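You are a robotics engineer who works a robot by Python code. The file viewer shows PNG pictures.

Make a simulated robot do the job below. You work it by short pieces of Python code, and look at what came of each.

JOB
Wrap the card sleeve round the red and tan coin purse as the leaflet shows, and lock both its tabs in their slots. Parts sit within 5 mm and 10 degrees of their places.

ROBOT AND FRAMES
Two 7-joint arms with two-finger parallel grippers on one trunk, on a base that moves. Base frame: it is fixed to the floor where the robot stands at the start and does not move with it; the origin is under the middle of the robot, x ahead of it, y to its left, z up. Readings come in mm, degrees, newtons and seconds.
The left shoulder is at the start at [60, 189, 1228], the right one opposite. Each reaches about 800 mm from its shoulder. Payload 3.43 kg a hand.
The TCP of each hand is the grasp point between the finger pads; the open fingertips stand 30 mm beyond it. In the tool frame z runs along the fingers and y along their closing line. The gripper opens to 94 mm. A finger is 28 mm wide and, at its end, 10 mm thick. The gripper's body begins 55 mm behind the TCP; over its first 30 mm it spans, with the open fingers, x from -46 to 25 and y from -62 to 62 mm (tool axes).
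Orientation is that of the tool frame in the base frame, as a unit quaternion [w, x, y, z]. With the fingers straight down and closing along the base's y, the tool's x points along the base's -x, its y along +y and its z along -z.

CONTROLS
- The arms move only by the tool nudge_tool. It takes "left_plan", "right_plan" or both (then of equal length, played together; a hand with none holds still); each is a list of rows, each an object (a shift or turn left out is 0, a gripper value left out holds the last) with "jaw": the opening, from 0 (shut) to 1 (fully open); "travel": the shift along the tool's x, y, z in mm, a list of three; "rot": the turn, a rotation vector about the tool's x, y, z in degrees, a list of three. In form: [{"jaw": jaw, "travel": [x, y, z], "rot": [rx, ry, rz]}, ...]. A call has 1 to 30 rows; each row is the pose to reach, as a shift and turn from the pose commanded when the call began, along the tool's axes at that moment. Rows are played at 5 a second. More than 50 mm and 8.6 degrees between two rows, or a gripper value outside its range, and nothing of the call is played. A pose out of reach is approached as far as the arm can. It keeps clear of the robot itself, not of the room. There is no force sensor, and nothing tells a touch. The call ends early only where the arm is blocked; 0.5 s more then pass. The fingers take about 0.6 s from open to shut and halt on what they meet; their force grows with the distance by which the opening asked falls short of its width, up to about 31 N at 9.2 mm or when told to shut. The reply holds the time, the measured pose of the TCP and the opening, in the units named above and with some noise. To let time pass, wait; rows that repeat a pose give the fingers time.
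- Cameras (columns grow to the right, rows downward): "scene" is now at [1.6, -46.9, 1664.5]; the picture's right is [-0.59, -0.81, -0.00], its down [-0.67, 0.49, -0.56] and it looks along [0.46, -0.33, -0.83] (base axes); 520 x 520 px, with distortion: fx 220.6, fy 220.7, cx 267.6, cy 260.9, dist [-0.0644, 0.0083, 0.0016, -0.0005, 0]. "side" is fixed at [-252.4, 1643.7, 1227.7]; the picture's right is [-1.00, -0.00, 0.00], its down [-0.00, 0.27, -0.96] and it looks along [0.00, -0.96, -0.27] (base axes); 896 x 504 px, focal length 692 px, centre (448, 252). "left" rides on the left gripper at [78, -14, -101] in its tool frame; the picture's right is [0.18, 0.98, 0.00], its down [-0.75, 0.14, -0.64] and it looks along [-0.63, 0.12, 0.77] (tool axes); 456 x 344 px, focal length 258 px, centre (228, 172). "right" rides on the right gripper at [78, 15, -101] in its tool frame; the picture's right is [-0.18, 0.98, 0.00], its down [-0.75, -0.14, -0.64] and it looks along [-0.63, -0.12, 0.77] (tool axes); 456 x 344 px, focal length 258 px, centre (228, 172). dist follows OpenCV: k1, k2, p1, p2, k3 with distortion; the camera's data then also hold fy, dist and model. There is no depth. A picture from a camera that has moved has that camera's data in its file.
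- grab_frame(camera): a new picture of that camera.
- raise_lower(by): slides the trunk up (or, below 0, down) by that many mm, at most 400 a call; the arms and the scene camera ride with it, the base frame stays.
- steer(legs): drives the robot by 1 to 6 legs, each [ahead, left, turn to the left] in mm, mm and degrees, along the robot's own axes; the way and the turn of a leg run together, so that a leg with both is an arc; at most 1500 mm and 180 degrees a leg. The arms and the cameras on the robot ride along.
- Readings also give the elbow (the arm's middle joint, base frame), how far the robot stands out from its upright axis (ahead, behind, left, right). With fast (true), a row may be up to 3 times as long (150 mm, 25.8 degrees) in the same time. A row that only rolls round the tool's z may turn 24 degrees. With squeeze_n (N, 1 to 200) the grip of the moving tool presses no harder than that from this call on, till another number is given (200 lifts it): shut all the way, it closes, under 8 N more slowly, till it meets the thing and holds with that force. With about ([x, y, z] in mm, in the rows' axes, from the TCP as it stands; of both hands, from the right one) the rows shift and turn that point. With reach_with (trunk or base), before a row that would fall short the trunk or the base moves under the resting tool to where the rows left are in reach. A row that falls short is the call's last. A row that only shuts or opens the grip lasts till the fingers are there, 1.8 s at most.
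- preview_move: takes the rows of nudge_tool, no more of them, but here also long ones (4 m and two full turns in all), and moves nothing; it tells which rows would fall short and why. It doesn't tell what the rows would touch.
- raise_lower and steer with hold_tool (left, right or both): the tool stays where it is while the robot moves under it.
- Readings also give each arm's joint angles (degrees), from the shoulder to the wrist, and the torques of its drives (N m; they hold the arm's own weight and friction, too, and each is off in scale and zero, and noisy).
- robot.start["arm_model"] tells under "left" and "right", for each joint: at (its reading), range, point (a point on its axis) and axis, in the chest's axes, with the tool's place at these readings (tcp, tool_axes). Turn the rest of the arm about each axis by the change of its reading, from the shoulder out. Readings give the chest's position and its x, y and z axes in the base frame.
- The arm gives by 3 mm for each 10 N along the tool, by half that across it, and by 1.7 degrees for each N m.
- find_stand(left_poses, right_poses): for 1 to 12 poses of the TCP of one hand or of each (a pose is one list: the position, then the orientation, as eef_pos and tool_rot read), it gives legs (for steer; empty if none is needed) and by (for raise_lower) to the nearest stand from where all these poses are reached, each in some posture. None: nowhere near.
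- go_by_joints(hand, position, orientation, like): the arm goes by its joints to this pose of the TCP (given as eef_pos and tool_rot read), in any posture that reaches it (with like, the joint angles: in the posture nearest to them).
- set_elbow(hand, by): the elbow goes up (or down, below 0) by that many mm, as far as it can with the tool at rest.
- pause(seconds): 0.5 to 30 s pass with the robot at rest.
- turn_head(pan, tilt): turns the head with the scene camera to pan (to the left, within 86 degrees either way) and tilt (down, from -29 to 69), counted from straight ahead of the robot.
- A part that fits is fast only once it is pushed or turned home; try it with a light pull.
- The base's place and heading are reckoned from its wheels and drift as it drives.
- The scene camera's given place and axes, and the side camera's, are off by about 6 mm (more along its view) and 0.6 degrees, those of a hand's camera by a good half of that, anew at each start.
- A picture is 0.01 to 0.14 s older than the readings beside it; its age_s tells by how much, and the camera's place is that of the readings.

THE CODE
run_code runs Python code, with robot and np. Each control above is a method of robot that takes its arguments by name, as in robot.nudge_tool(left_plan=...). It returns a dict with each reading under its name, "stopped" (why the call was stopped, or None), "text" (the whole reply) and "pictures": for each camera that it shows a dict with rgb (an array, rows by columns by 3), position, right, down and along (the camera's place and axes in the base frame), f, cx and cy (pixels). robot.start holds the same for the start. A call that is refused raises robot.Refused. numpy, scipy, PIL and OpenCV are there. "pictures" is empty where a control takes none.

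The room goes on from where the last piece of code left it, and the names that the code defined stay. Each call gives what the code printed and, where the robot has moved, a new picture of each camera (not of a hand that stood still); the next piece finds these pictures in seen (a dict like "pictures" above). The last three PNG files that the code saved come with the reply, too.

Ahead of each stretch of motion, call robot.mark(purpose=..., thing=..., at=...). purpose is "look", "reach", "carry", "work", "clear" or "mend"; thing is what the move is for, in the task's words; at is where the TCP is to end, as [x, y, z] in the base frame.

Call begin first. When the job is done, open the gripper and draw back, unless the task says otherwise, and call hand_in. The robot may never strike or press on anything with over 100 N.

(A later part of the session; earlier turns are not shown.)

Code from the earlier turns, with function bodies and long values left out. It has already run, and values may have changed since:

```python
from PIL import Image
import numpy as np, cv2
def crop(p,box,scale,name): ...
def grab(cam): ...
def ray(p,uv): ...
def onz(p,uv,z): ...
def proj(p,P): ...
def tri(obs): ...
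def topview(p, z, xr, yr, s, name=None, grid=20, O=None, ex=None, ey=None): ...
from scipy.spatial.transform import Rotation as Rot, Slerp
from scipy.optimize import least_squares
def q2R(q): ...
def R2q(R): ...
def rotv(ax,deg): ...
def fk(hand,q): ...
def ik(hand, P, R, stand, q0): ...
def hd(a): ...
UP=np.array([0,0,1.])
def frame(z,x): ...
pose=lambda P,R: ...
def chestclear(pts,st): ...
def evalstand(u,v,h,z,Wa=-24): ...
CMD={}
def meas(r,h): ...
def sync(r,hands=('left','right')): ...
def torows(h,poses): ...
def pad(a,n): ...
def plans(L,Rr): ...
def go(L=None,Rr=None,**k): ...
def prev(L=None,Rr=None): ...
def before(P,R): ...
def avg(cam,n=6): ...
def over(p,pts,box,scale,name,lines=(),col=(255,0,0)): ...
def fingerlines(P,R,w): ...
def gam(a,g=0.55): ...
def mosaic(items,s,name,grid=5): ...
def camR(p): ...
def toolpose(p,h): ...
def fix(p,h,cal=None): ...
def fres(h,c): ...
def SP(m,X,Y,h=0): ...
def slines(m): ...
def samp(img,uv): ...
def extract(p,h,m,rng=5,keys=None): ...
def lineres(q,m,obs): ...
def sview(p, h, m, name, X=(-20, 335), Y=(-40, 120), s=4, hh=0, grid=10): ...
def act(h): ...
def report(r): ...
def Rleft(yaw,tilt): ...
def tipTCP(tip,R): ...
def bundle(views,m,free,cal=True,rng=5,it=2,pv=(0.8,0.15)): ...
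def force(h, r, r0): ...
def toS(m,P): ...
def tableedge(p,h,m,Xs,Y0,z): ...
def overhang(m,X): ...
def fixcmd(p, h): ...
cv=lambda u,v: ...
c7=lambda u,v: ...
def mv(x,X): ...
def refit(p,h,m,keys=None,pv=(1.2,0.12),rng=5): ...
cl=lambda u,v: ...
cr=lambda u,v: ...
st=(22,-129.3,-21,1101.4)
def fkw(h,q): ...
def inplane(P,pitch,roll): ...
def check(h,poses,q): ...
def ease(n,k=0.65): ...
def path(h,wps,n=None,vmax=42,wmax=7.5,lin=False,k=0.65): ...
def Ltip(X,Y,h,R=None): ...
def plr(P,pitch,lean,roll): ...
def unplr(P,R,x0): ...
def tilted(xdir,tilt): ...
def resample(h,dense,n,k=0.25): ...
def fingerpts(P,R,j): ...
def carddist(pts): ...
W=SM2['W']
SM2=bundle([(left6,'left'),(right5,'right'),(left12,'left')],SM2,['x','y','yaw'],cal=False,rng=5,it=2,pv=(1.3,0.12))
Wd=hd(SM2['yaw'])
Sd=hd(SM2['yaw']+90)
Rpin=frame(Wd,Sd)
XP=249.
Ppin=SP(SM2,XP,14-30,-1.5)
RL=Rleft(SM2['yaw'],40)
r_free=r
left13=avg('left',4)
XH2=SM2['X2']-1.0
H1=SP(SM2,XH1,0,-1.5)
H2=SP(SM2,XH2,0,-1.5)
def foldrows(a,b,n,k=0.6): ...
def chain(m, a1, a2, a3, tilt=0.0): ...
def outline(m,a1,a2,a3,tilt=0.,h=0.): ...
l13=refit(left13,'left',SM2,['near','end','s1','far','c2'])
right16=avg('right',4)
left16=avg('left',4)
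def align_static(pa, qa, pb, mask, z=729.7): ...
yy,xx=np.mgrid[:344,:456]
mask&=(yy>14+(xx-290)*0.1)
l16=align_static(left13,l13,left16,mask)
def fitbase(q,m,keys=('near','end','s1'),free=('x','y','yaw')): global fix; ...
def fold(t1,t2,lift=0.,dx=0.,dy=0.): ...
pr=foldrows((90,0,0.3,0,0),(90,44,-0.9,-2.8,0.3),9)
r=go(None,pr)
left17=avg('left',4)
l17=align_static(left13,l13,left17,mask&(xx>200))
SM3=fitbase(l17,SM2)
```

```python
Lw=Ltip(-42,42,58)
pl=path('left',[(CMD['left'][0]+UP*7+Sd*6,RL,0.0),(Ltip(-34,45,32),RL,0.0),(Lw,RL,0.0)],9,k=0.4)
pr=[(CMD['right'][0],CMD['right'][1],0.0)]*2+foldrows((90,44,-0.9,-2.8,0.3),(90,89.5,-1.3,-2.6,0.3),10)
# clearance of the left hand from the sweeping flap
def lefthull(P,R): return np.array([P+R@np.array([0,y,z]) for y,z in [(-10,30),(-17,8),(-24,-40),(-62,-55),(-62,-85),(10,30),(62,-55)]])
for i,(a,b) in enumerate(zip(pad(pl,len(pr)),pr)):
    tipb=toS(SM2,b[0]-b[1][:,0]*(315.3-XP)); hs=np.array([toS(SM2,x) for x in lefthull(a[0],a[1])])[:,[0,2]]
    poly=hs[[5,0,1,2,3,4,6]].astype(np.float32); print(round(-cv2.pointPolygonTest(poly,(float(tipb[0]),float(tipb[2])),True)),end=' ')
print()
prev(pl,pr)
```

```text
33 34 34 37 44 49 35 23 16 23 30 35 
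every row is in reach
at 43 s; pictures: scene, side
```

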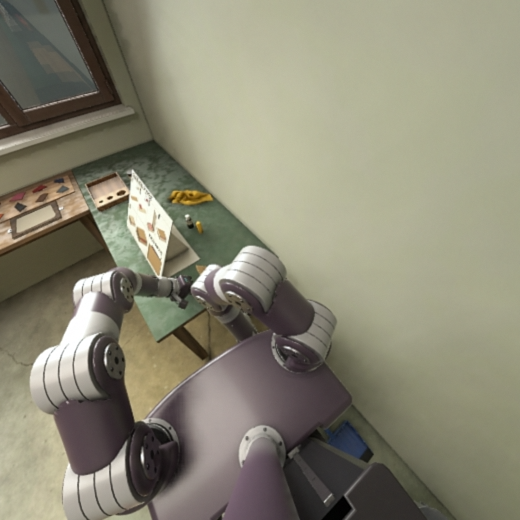

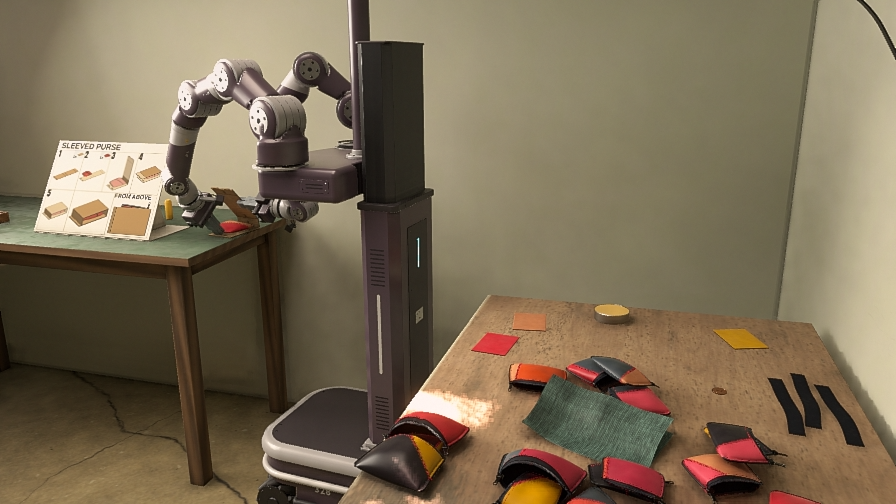

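```python
robot.mark(purpose='work',thing='card sleeve',at=[float(x) for x in pr[-1][0]])
r=go(pl,pr)
right18=avg('right'); left18=avg('left')
l18=fix(left18,'left'); r18=fix(right18,'right')
over(l18,[],(60,0,360,230),4.4,'a.png',outline(SM3,90,89.5,0,h=-3),col=(0,255,255))
q=dict(r18); q['rgb']=gam(q['rgb'],.7)
over(q,[],(130,0,400,230),4.4,'b.png',outline(SM3,90,89.5,0),col=(0,255,255))
crop(avg('side',4),(170,170,330,260),8,'c.png')
```

```text
t 45.6 stopped None chest [22.4, -128.3, 1103.0]
  left [ 460.1 -304.6  815.1] err [ 0.4 -0.1  1.4] rot err [0.1, 0.09, 0.03] w 0.0 
     q [-8.6, 43.9, 41.5, 67.2, 64.3, 45.4, -49.8] tau [0.69, -12.85, -7.92, -2.72, 0.7, 0.7, 0.19]
  right [ 362.4 -374.6  763.2] err [-0.2  0.4  2.7] rot err [0.29, -0.8, 0.01] w 1.7 
     q [-34.2, 66.8, 69.5, 63.2, 40.2, -105.7, -76.5] tau [-1.27, -9.49, -1.39, 1.23, -0.42, 0.22, -0.16]
at 46 s; pictures: scene, right, left, side, a.png, b.png, c.png
```

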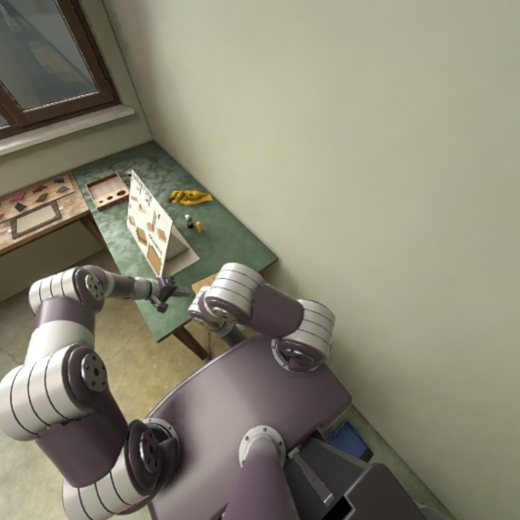

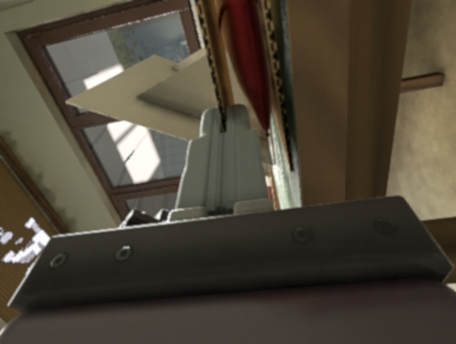

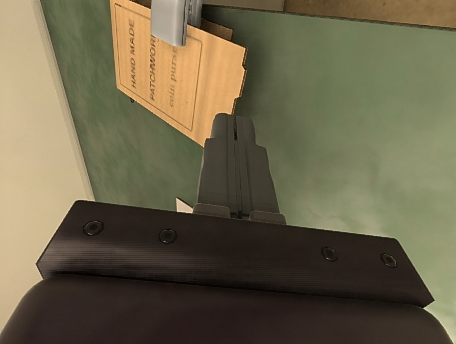

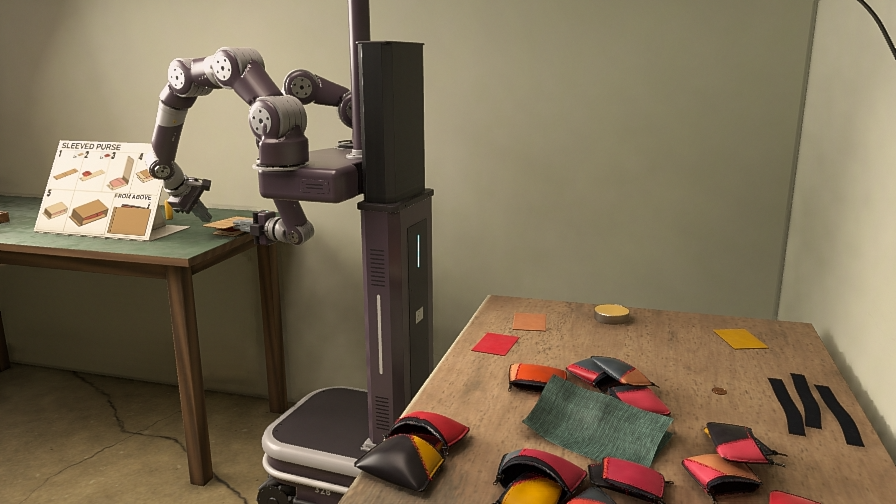

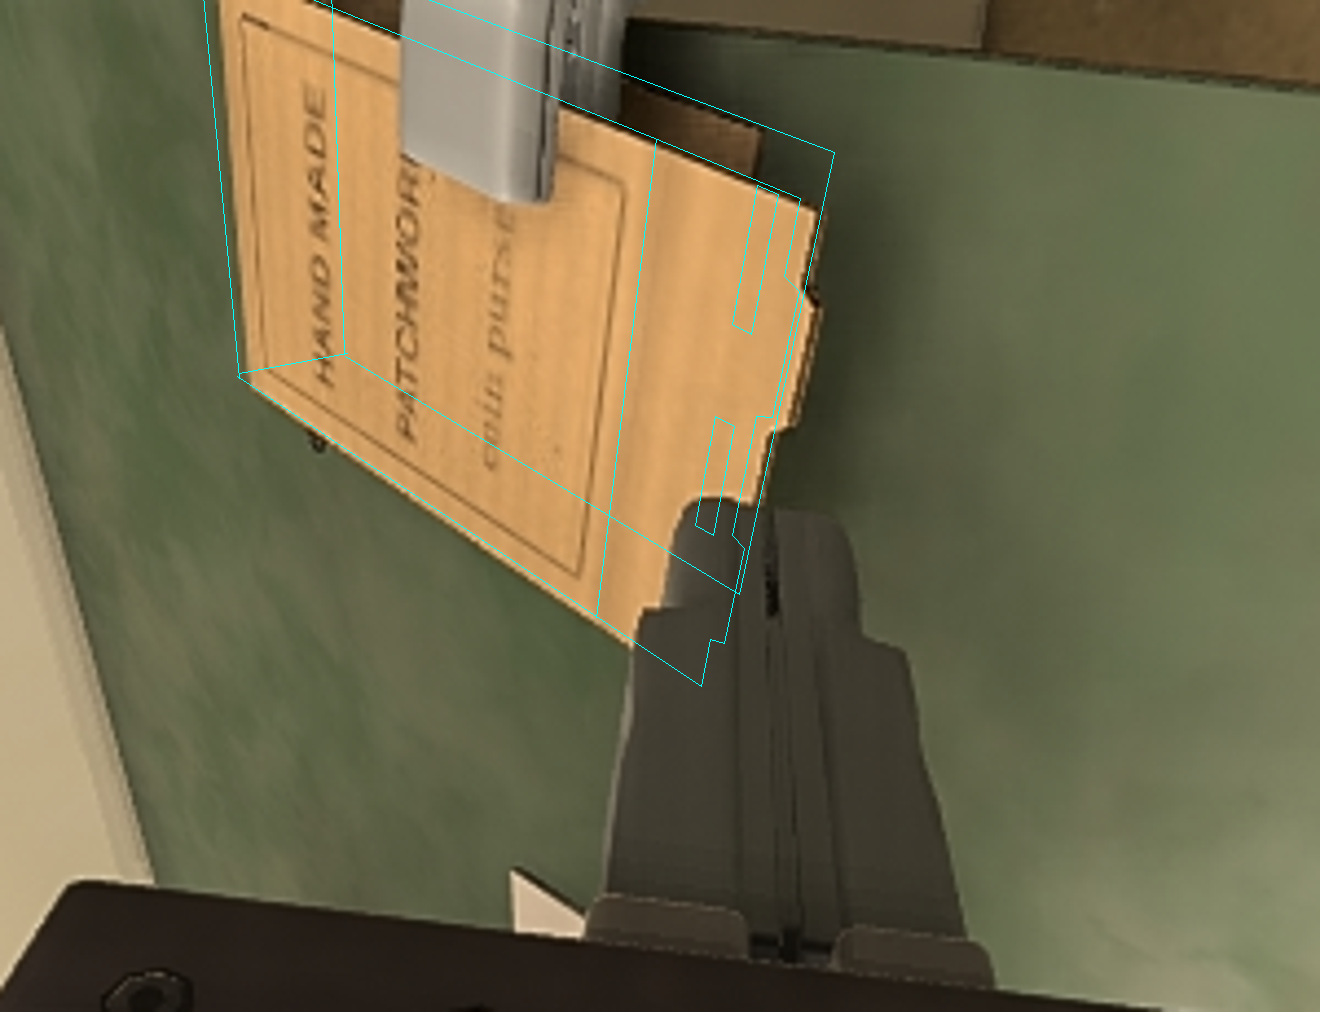

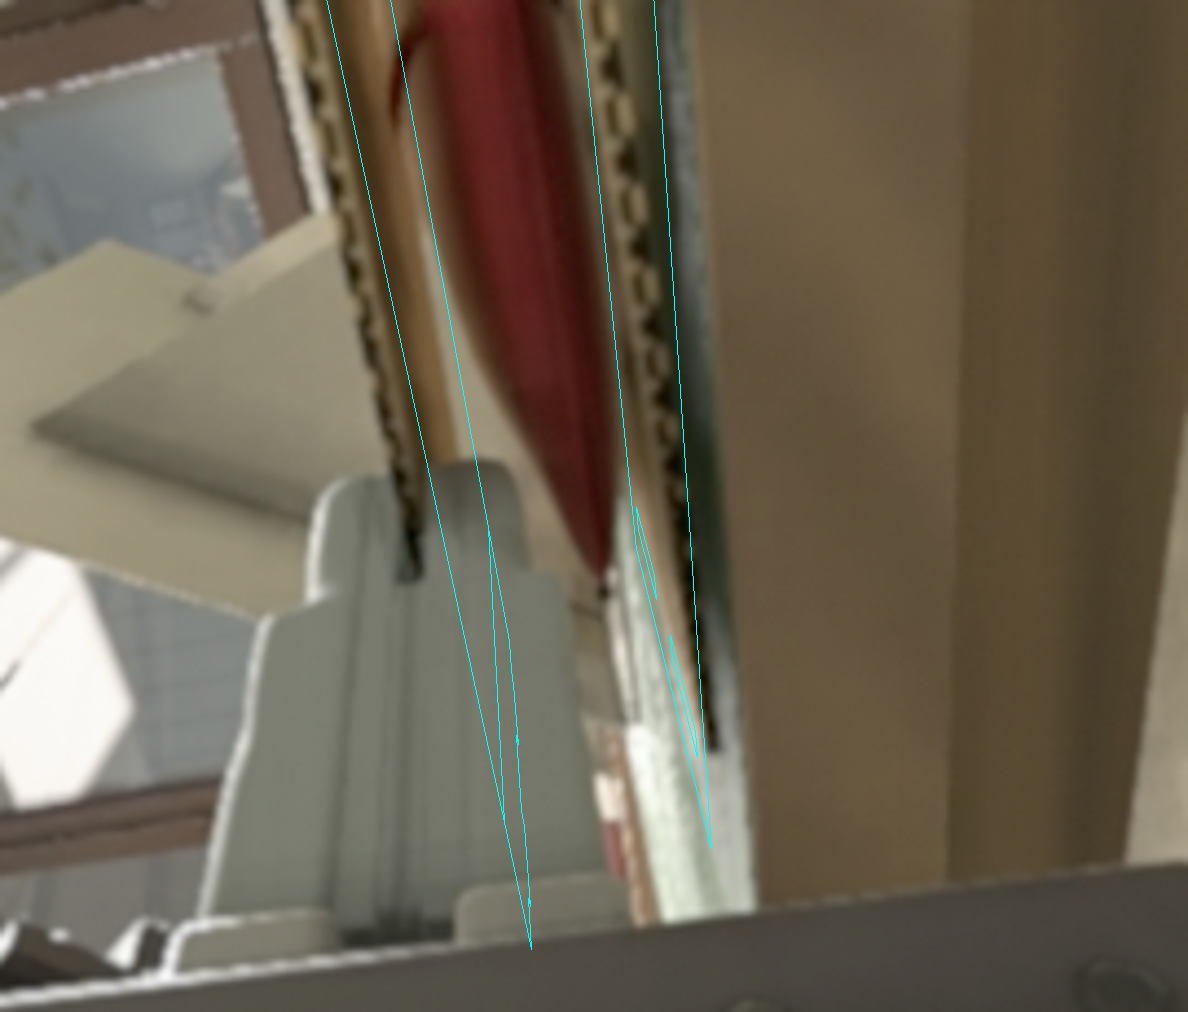

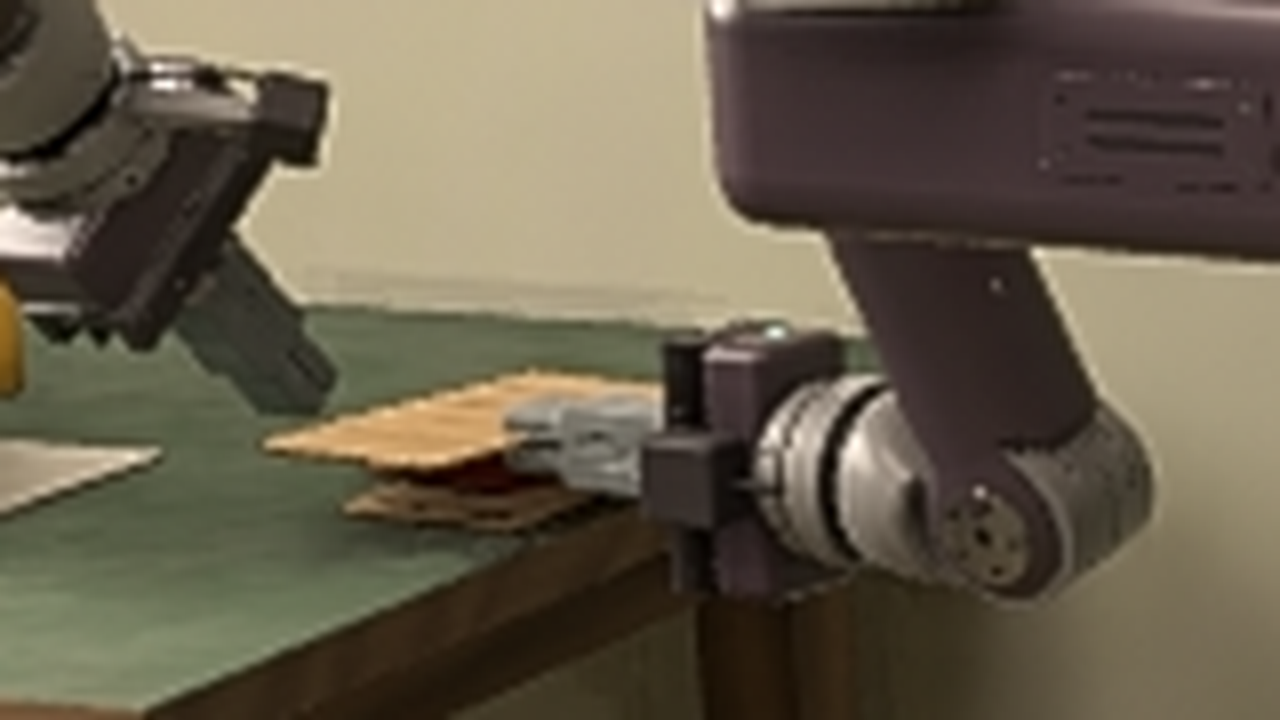

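```python
cl=lambda u,v:(60+u/4.4,v/4.4); cr=lambda u,v:(130+u/4.4,v/4.4)
print('base corner by left',toS(SM3,onz(l18,cl(758,129),732.7)))
print('tri',toS(SM3,tri([(l18,cl(758,129)),(r18,cr(708,752))])[0]),tri([(l18,cl(758,129)),(r18,cr(708,752))])[1])
def onY(q,uv,m,Y):
    o,d=ray(q,uv); n=hd(m['yaw']); return o+d*((SP(m,0,Y)-o)@n)/(d@n)
for uv in [(708,752),(672,400),(622,5)]: print('base near edge top',toS(SM3,onY(r18,cr(*uv),SM3,0)))
for uv in [(420,560),(370,280),(312,5)]: print('top near edge underside',toS(SM3,onY(r18,cr(*uv),SM3,0)))
print('top corner',toS(SM3,onz(l18,cl(818,213),732.7+31)),'hinge2 far',toS(SM3,onz(l18,cl(250,388),732.7+31)),'ring',toS(SM3,onz(l18,cl(320,443),732.7+7)))
print('right tcp',toS(SM3,toolpose(right18,'right')[0]),toS(SM3,CMD['right'][0]))
Image.fromarray(gam(right18['rgb'],.6)).crop((170,0,330,210)).resize((960,1260),Image.BICUBIC).save('a.png')
Image.fromarray(gam(left18['rgb'],.6)).crop((90,0,270,150)).resize((1260,1050),Image.BICUBIC).save('b.png')
```

```text
base corner by left [16.1  0.8  0. ]
tri [16.8  1.1 -0.6] [array([-0.3,  0.2]), array([0.3, 0.3])]
base near edge top [18.1  0.  -0.3]
base near edge top [67.1  0.   0.9]
base near edge top [102.8  -0.    2.7]
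top near edge underside [53.6 -0.  30.7]
top near edge underside [85.2  0.  29. ]
top near edge underside [108.1   0.   28.4]
top corner [-19.8   1.   31. ] hinge2 far [125.9  83.7  31. ] ring [135.4 107.    7. ]
right tcp [ 44.9 -17.1  30.5] [ 45.2 -16.8  27.9]
at 46 s; pictures: a.png, b.png
```

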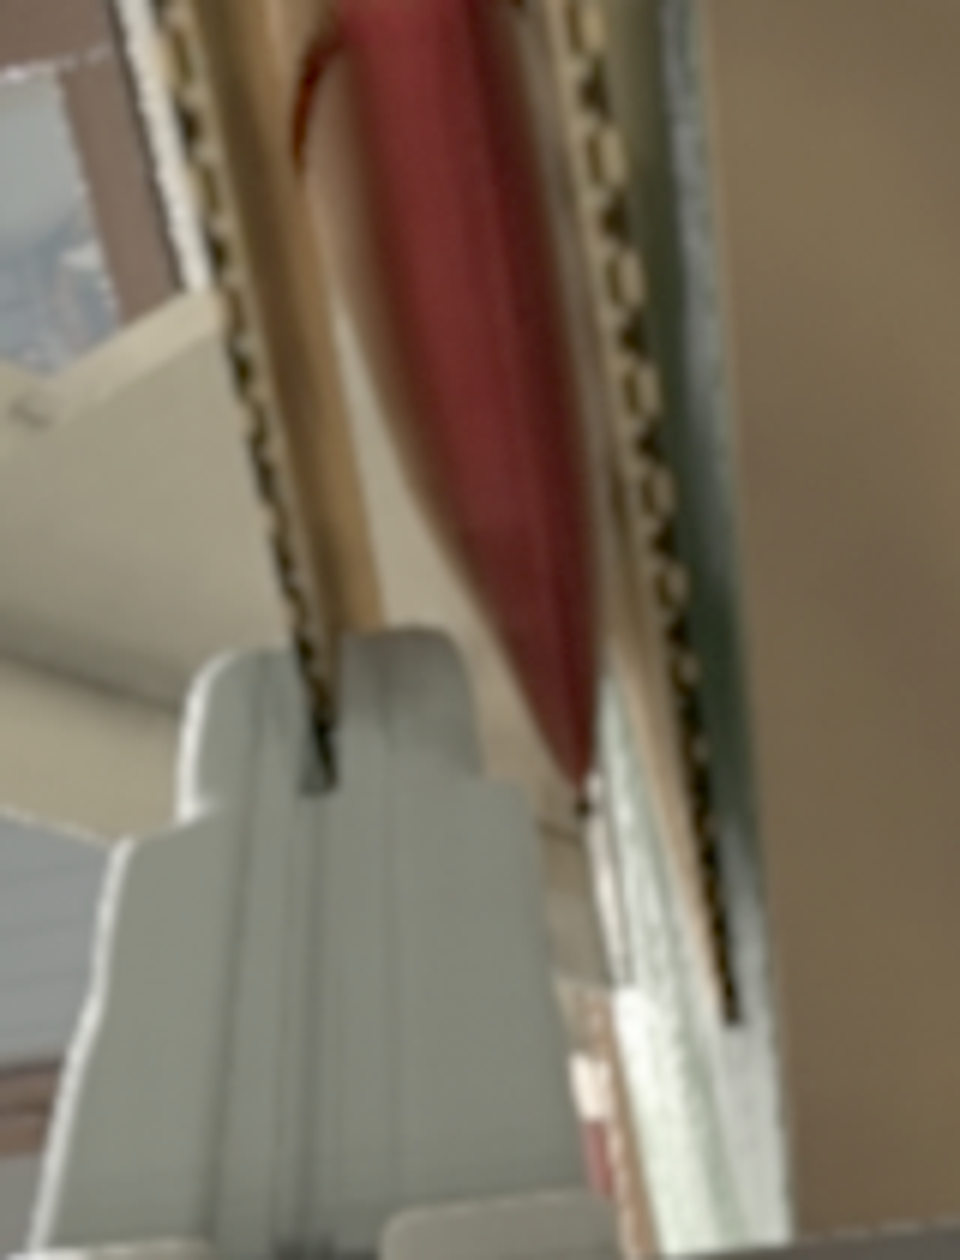

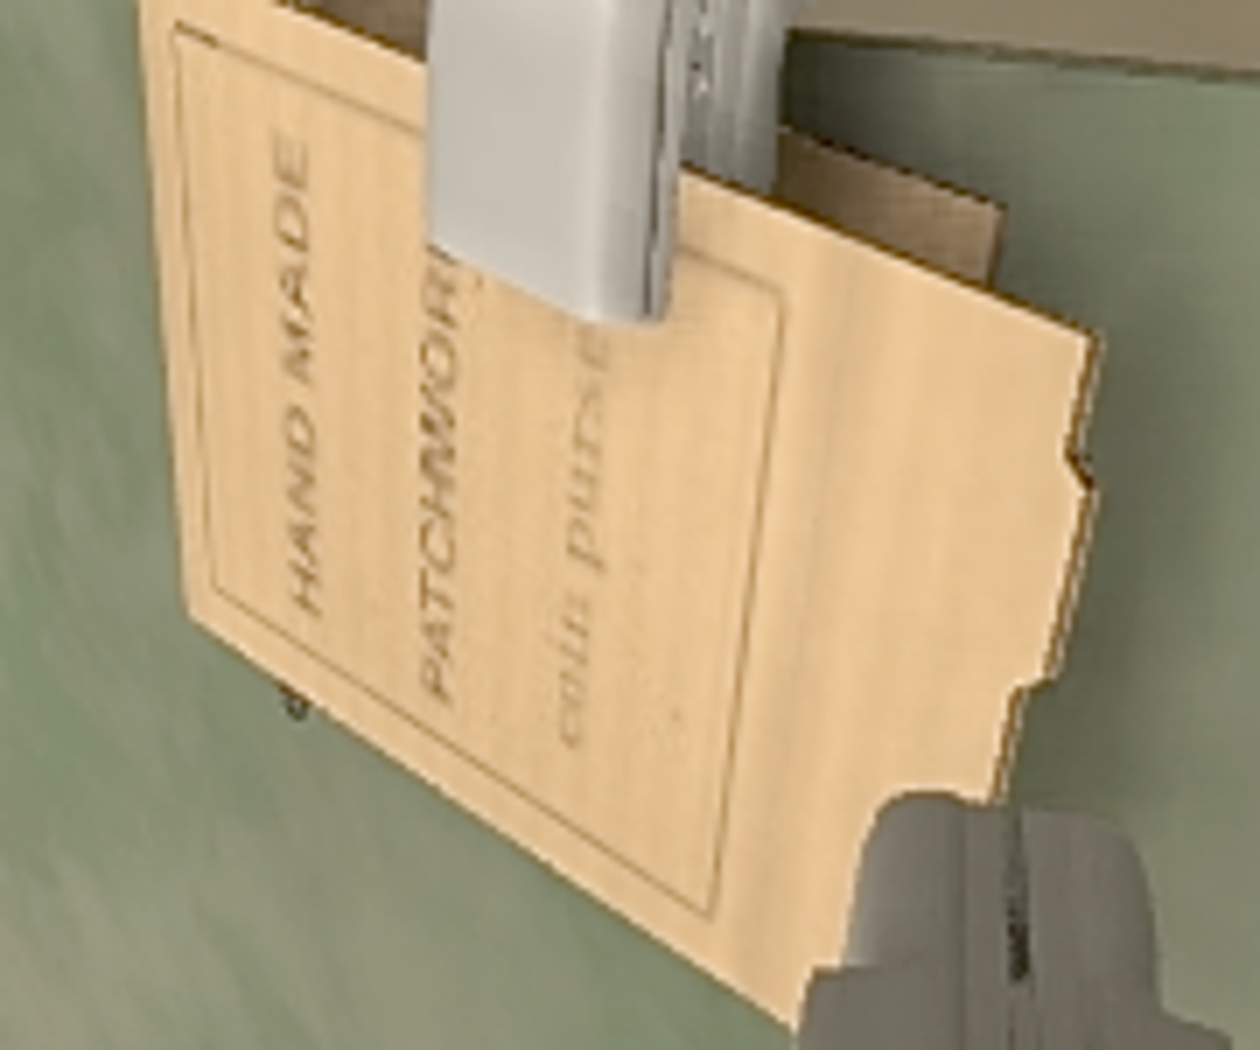

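```python
def Rleft2(tilt,az):
    return rotv(UP,az)@Rleft(SM2['yaw'],tilt)
def lowtip(X,Y,h,R,m=None,w=46.8):
    # TCP that puts the lower finger's outer tip edge at X,Y,h
    return SP(SM3 if m is None else m,X,Y,h)-R@np.array([0,w+10,30])
ql=np.array(r['left_joint angles']); qr=np.array(r['right_joint angles'])
print('tool y',RL[:,1])
for tilt in (50,55,60,65):
    for az in (0,10,20):
        R=Rleft2(tilt,az); P=lowtip(26,42,0,R); q,e,pts=ik('left',P,R,st,ql)
        cam=toS(SM3,P+R@np.array([100,-14,-101]))
        print(tilt,az,np.round(q),'err %.1f'%e,'cam',cam)
print(fkw('right',qr)[2].round(0)); print([toS(SM3,x).round(0).tolist() for x in fkw('right',qr)[2]])
```

```text
tool y [ 0.3  0.7 -0.6]
50 0 [-19.  53.  41.  58.  80.  49. -53.] err 0.0 cam [-29.  -57.9 138.4]
50 10 [-20.  48.  48.  59.  92.  44. -57.] err 0.0 cam [-10.8 -65.9 138.4]
50 20 [-21.  42.  56.  59. 106.  39. -61.] err 0.0 cam [  8.5 -70.7 138.4]
55 0 [-16.  55.  42.  56.  82.  54. -57.] err 0.0 cam [-40.9 -57.9 133.1]
55 10 [-18.  49.  49.  59.  95.  49. -61.] err 0.0 cam [-22.5 -68.  133.1]
55 20 [-20.  43.  57.  60. 110.  45. -66.] err 0.0 cam [ -2.7 -74.7 133.1]
60 0 [-15.  70.   9.  82.  90.  55. -68.] err 9.3 cam [-52.2 -57.9 126.8]
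60 10 [-16.  51.  50.  58.  98.  54. -65.] err 0.0 cam [-33.7 -69.9 126.8]
60 20 [-18.  45.  57.  60. 112.  51. -71.] err 0.0 cam [-13.4 -78.6 126.8]
65 0 [-15.  57.  36.  65.  90.  55. -66.] err 23.8 cam [-63.  -57.8 119.5]
65 10 [-15.  43.  89.  12.  90.  55. -49.] err 9.1 cam [-44.3 -71.8 119.5]
65 20 [-16.  42.  74.  42. 110.  55. -67.] err 0.0 cam [-23.5 -82.2 119.5]
[[  10. -325. 1002.]
 [  10. -325. 1102.]
 [ 152. -291. 1165.]
 [ 235. -272. 1026.]
 [ 238. -272.  933.]
 [ 179. -286.  759.]
 [ 242. -316.  760.]]
[[150.0, -357.0, 270.0], [150.0, -357.0, 369.0], [59.0, -243.0, 432.0], [7.0, -176.0, 293.0], [4.0, -173.0, 200.0], [43.0, -221.0, 27.0], [43.0, -151.0, 27.0]]
at 46 s; pictures: none, as the robot has not moved
```

```python
RM=Rleft2(55,5)
Lpre=lowtip(-38,42,30,RM)
pl=path('left',[(Lpre,RM,1.0)],7)
pr=foldrows((90,89.5,-1.3,-2.6,0.3),(90,76,-1.8,-2.6,0.3),7)
robot.mark(purpose='mend',thing='card sleeve',at=[float(x) for x in Lpre])
r=go(pl,pr)
right19=avg('right'); left19=avg('left')
l19=fix(left19,'left'); r19=fix(right19,'right')
Image.fromarray(gam(left19['rgb'],.8)).crop((60,0,400,230)).resize((1360,920),Image.BICUBIC).save('a.png')
Image.fromarray(gam(right19['rgb'],.6)).crop((170,0,400,210)).resize((1150,1050),Image.BICUBIC).save('b.png')
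crop(avg('side',4),(170,170,330,260),8,'c.png')
```

```text
t 47.5 stopped None chest [22.6, -128.5, 1107.8]
  left [ 449.8 -332.4  826. ] err [ 1.4 -0.2 -0.4] rot err [0.08, 0.2, -0.35] w 93.8 
     q [-7.8, 47.0, 44.1, 65.2, 81.5, 55.1, -61.0] tau [1.25, -13.59, -7.26, -2.11, 0.79, 0.8, 0.12]
  right [ 362.1 -375.   781.7] err [0.6 2.4 1.5] rot err [0.47, -0.27, 0.14] w 1.7 
     q [-33.9, 61.7, 72.5, 65.6, 39.7, -105.6, -63.1] tau [-0.66, -10.56, -2.03, 0.78, 0.33, -1.01, -0.07]
at 47 s; pictures: scene, right, left, side, a.png, b.png, c.png
```

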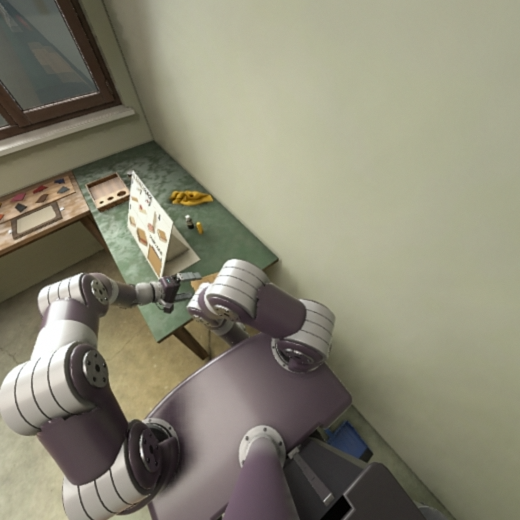

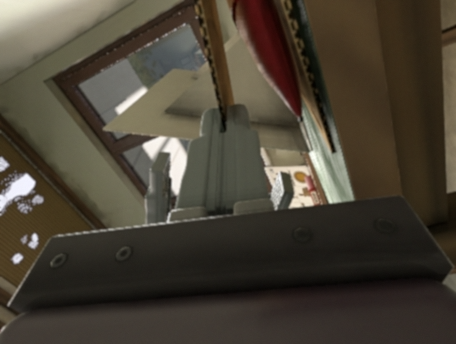

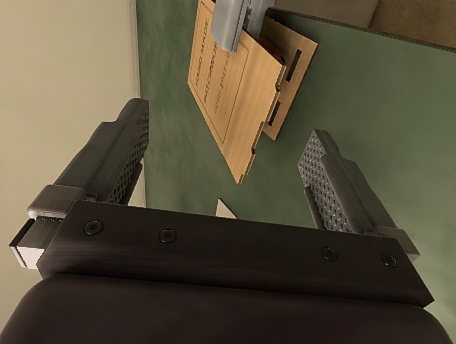

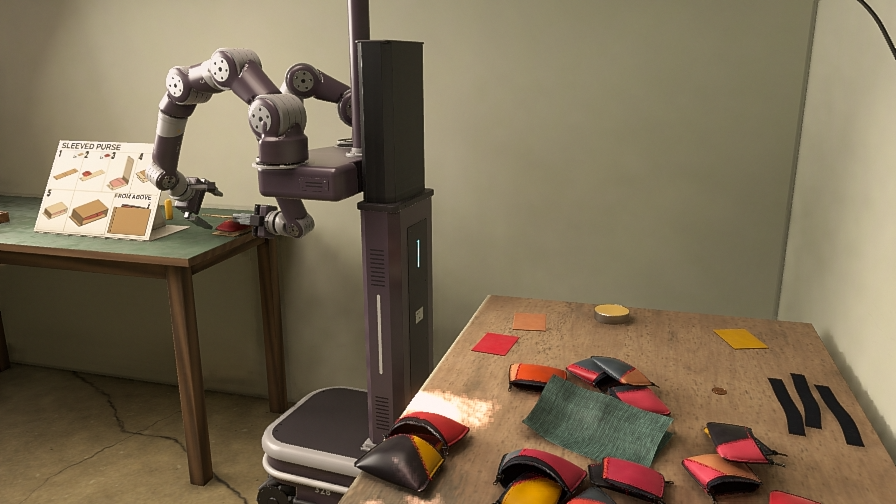

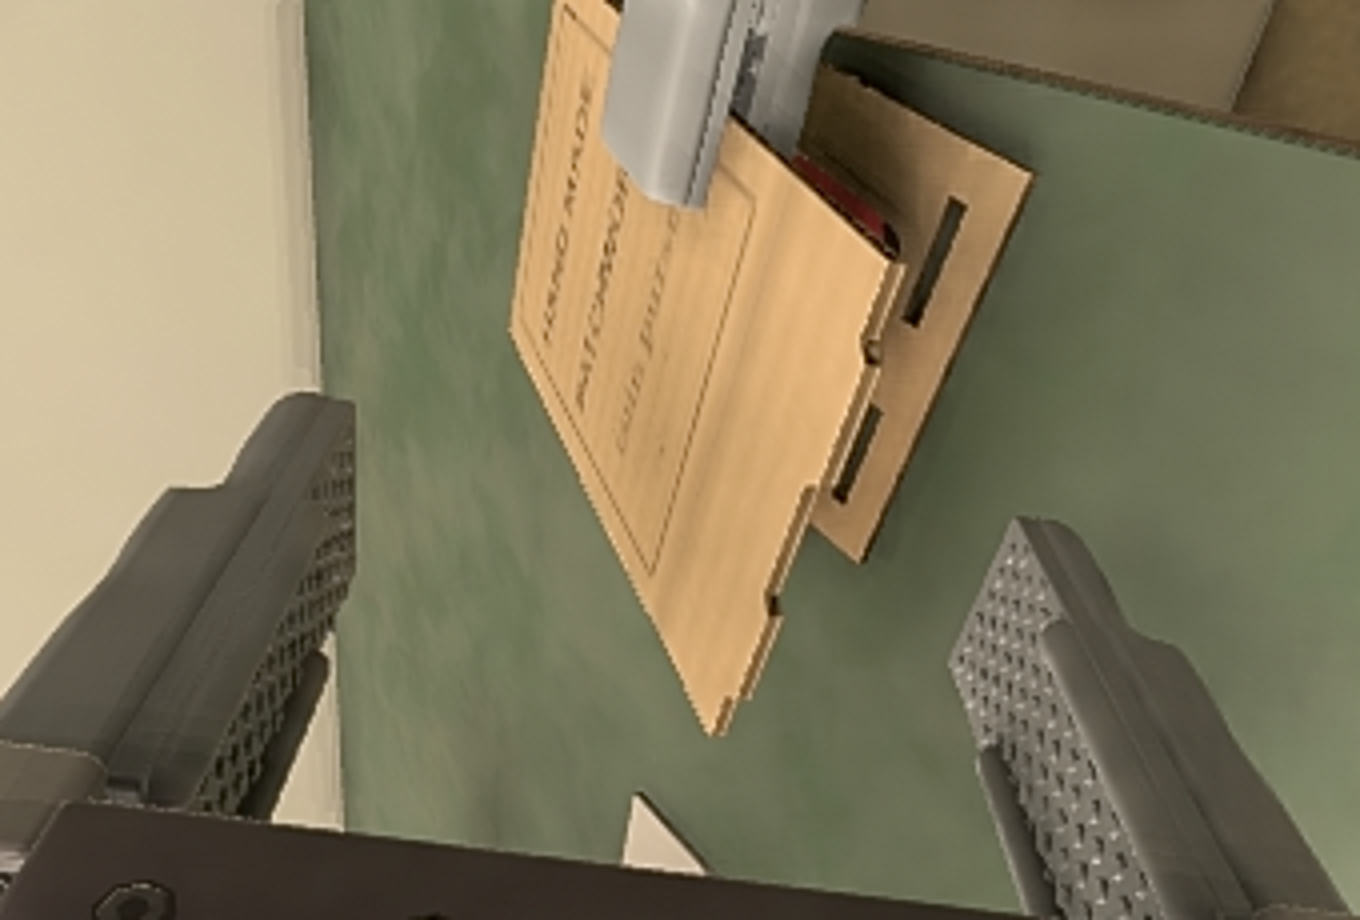

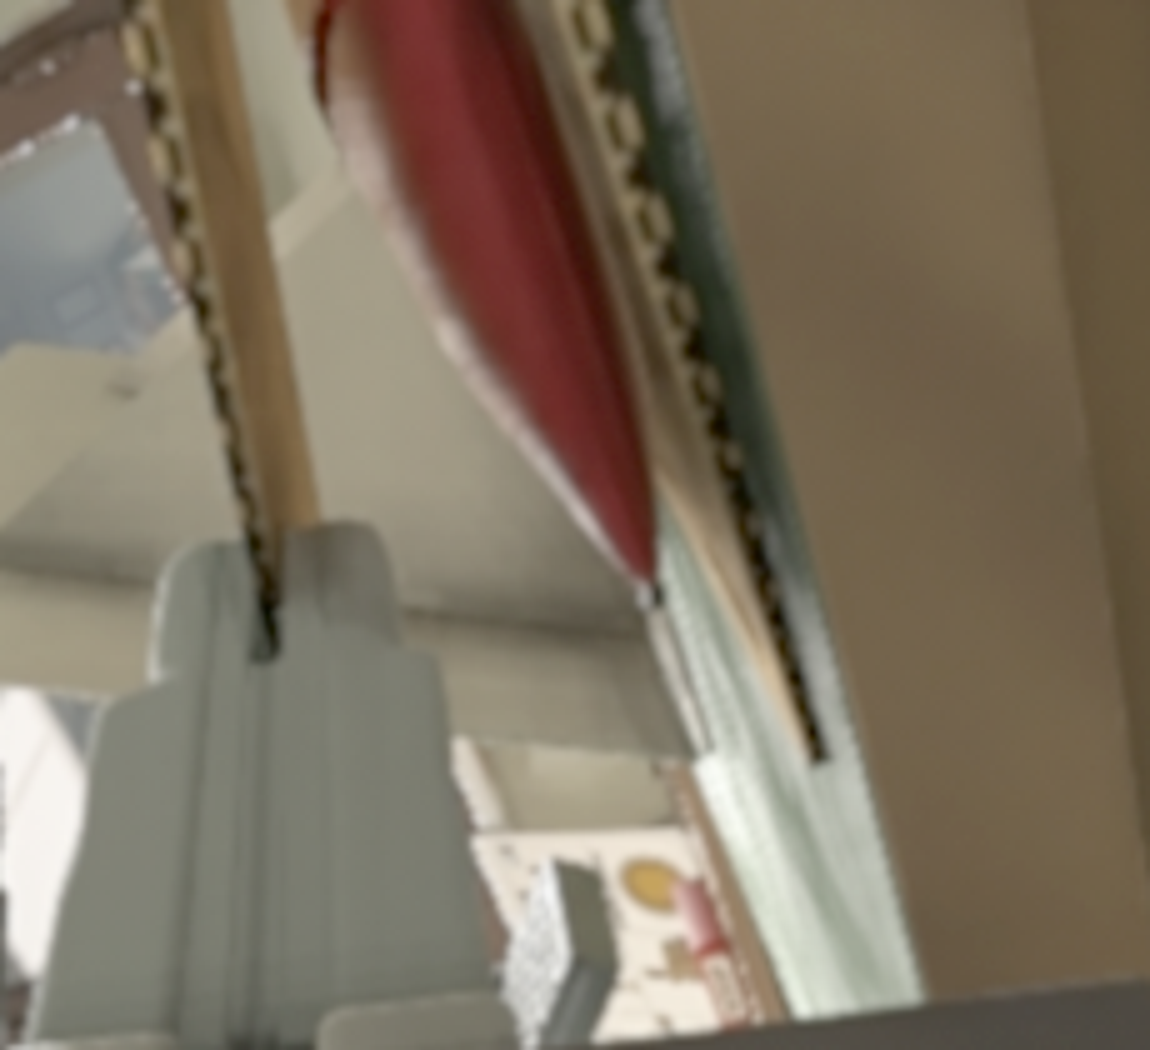

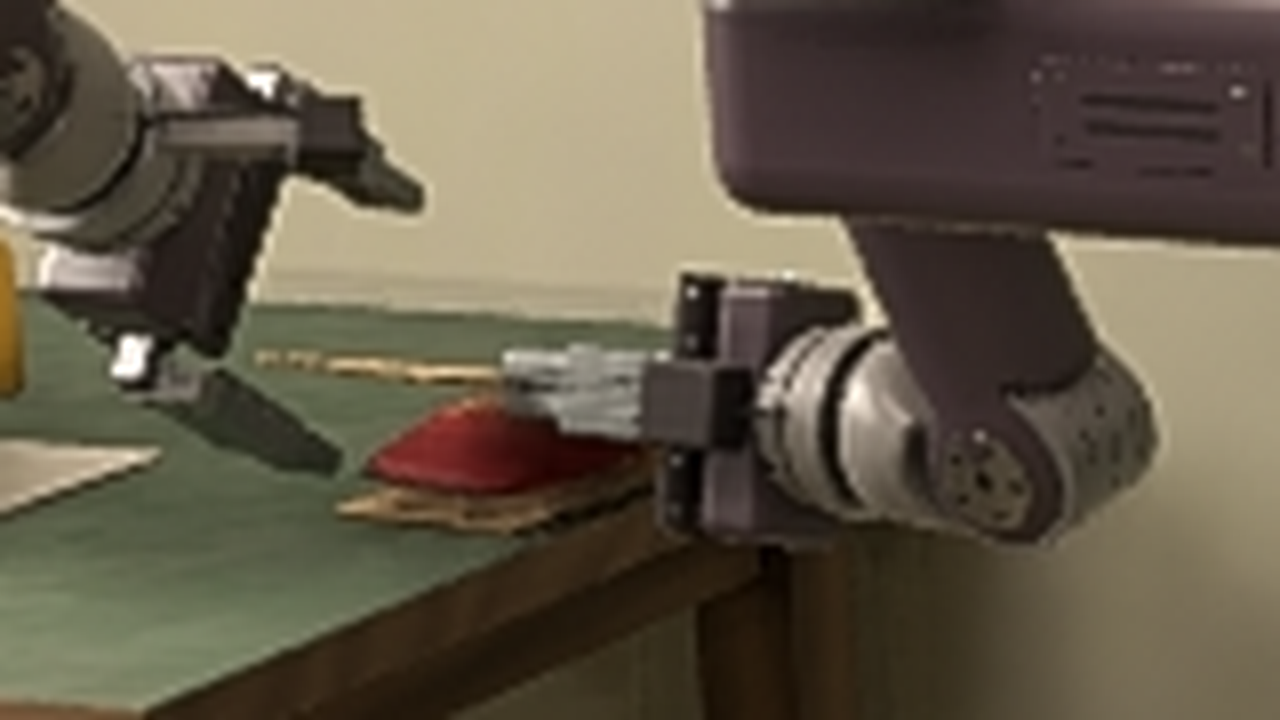

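```python
cl=lambda u,v:(60+u/4,v/4); cr=lambda u,v:(170+u/5,v/5)
print('base near corner',toS(SM3,onz(l19,cl(1030,175),732.7)),'far',toS(SM3,onz(l19,cl(862,560),732.7)))
for uv in [(812,762),(690,350),(560,5)]: print('base near edge top',toS(SM3,onY(r19,cr(*uv),SM3,0)))
for uv in [(275,620),(215,300),(150,5)]: print('top near edge underside',toS(SM3,onY(r19,cr(*uv),SM3,0)))
print('shoulder near',toS(SM3,onY(l19,cl(888,260),SM3,0)),'far',toS(SM3,onY(l19,cl(712,733),SM3,W)),'hinge2 far',toS(SM3,onY(l19,cl(512,330),SM3,83.8)))
print('purse corner',toS(SM3,tri([(l19,cl(893,245)),(r19,cr(652,595))])[0]),tri([(l19,cl(893,245)),(r19,cr(652,595))])[1])
SM4=fitbase(l19,{**SM3,'x':float(SP(SM3,15,0)[0]),'y':float(SP(SM3,15,0)[1])},keys=('near','end','s1','s2'))
print(toS(SM3,SP(SM4,0,0)),SM4['yaw']-SM3['yaw'])
print('cmd hinge2',toS(SM3,CMD['right'][0]+CMD['right'][1][:,0]*(XP-XH2)))
```

```text
base near corner [16.1  0.5  0. ] far [15.4 82.3  0. ]
base near edge top [14.8  0.   0.8]
base near edge top [64.2  0.   2. ]
base near edge top [93.4  0.   4.6]
top near edge underside [55.6  0.  46.4]
top near edge underside [85.6  0.  37.7]
top near edge underside [106.4   0.   32.4]
shoulder near [-14.1   0.   63.9] far [-14.   84.2  63.4] hinge2 far [127.8  83.8  27.9]
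purse corner [30.5 18.6 10.3] [array([-0.2,  0. ]), array([0.2, 0.1])]
{'near': 10, 'end': 40, 's1': 4, 's2': 10} origin in old sleeve axes [14.83, 1.46, 0.0] dyaw 0.42
[16.2  0.4  0. ] 0.3164564991579475
cmd hinge2 [131.5 -16.9  26.6]
at 47 s; pictures: none, as the robot has not moved
```

```python
mosaic([(gam(left19['rgb'],.55),(250,25,325,95))],16,'a.png')
q=dict(l19); q['rgb']=gam(l19['rgb'],.55)
sview(q,None,SM4,'b.png',X=(-10,90),Y=(-10,60),s=12,hh=8.3,grid=5)
q=dict(l17); q['rgb']=gam(l17['rgb'],.7)
sview(q,None,SM3,'c.png',X=(-10,90),Y=(-10,60),s=12,hh=7.8,grid=5)
```

```text
at 47 s; pictures: a.png, b.png, c.png
```

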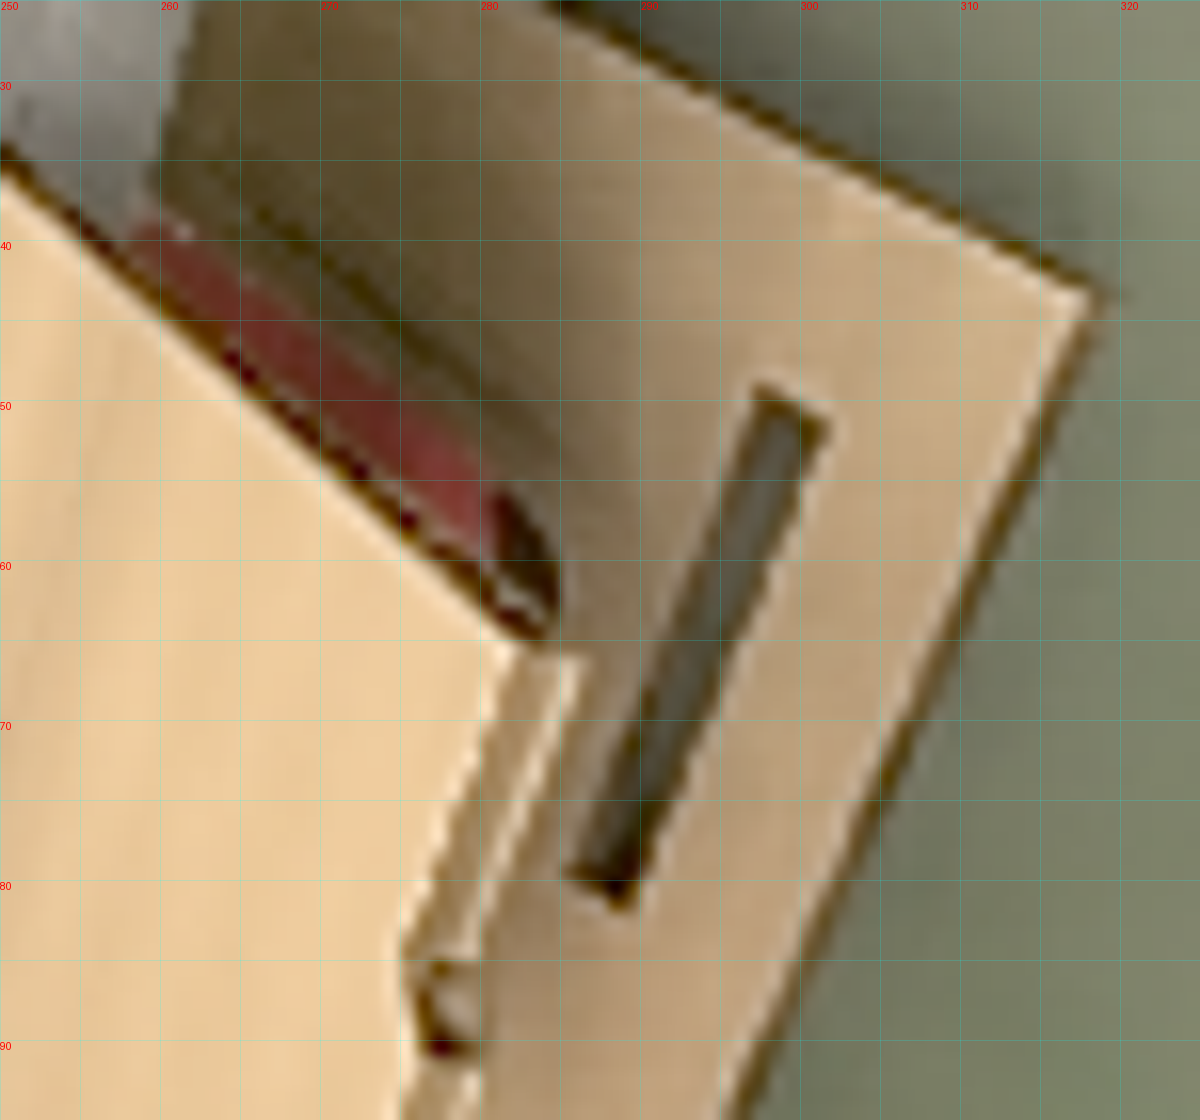

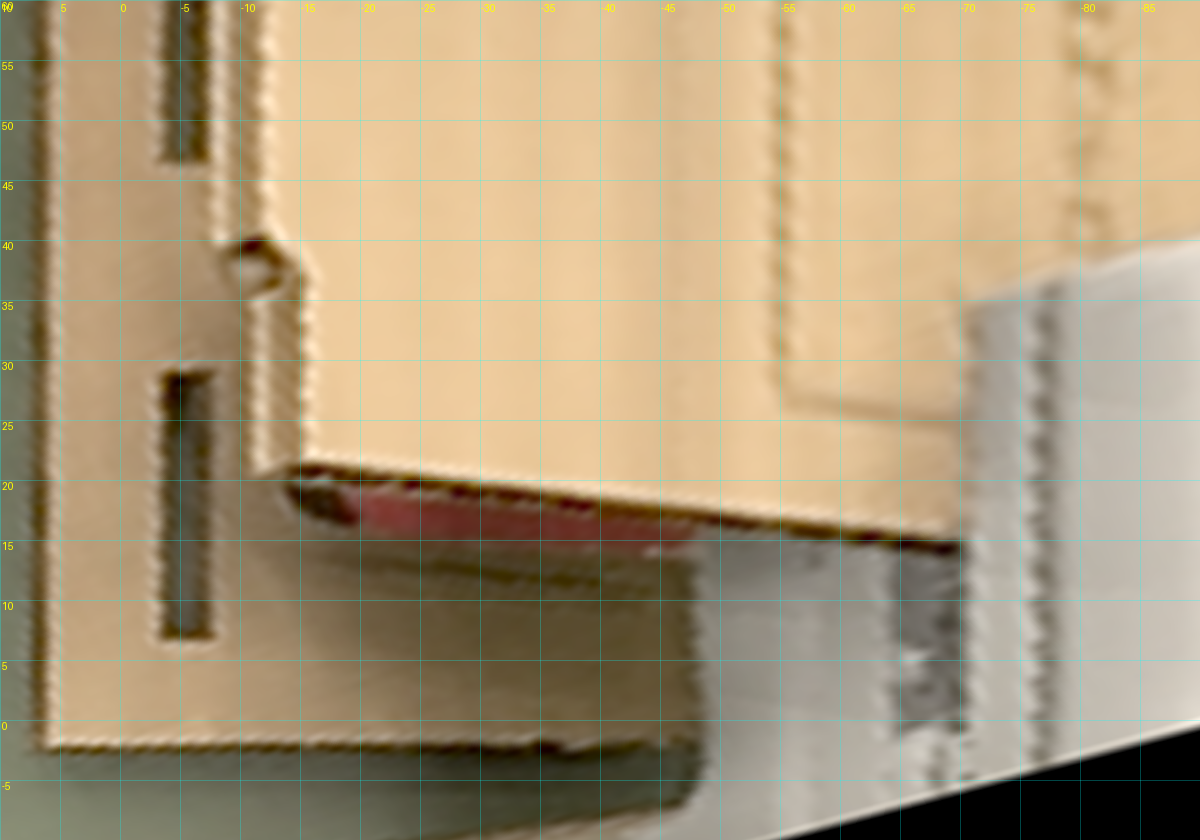

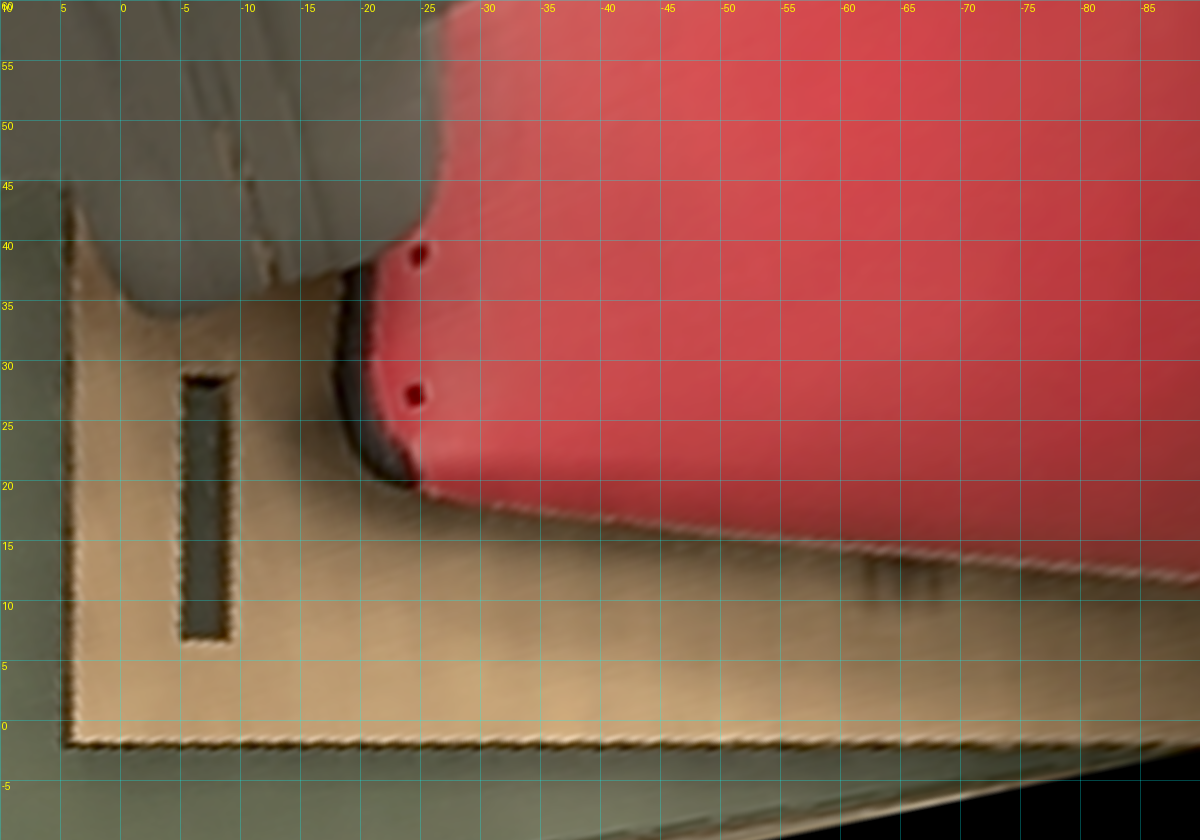

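```python
r_free=r
Lpin=lowtip(4.8,45,-2.4,RM,SM4)
pl=path('left',[(lowtip(-6,44.5,9,RM,SM4),RM,1.0),(Lpin,RM,1.0)],8)
robot.mark(purpose='mend',thing='card sleeve',at=[float(x) for x in Lpin])
r=go(pl,None); print(force('left',r,r_free))
right20=avg('right',4); left20=avg('left',4)
Image.fromarray(gam(left20['rgb'],.8)).crop((100,0,400,230)).resize((1350,1035),Image.BICUBIC).save('a.png')
Image.fromarray(gam(right20['rgb'],.6)).crop((170,0,400,210)).resize((1150,1050),Image.BICUBIC).save('b.png')
```

```text
t 49.5 stopped None chest [21.4, -129.1, 1108.0]
  left [ 428.8 -385.9  796.1] err [2.2 1.  2.1] rot err [0.26, 0.05, -0.36] w 93.4 
     q [-15.6, 54.6, 42.4, 58.3, 87.5, 51.8, -59.3] tau [-0.16, -12.13, -6.71, -2.13, 0.6, 0.28, 0.11]
  right [ 361.8 -375.1  781.9] err [0.3 2.3 1.7] rot err [0.41, -0.24, 0.05] w 1.7 
     q [-33.9, 61.7, 72.4, 65.6, 39.7, -105.5, -63.2] tau [-1.03, -9.96, -2.35, 0.61, 0.15, -1.22, -0.01]
[0.1 4.6 4.9]
at 49 s; pictures: scene, left, side, a.png, b.png
```

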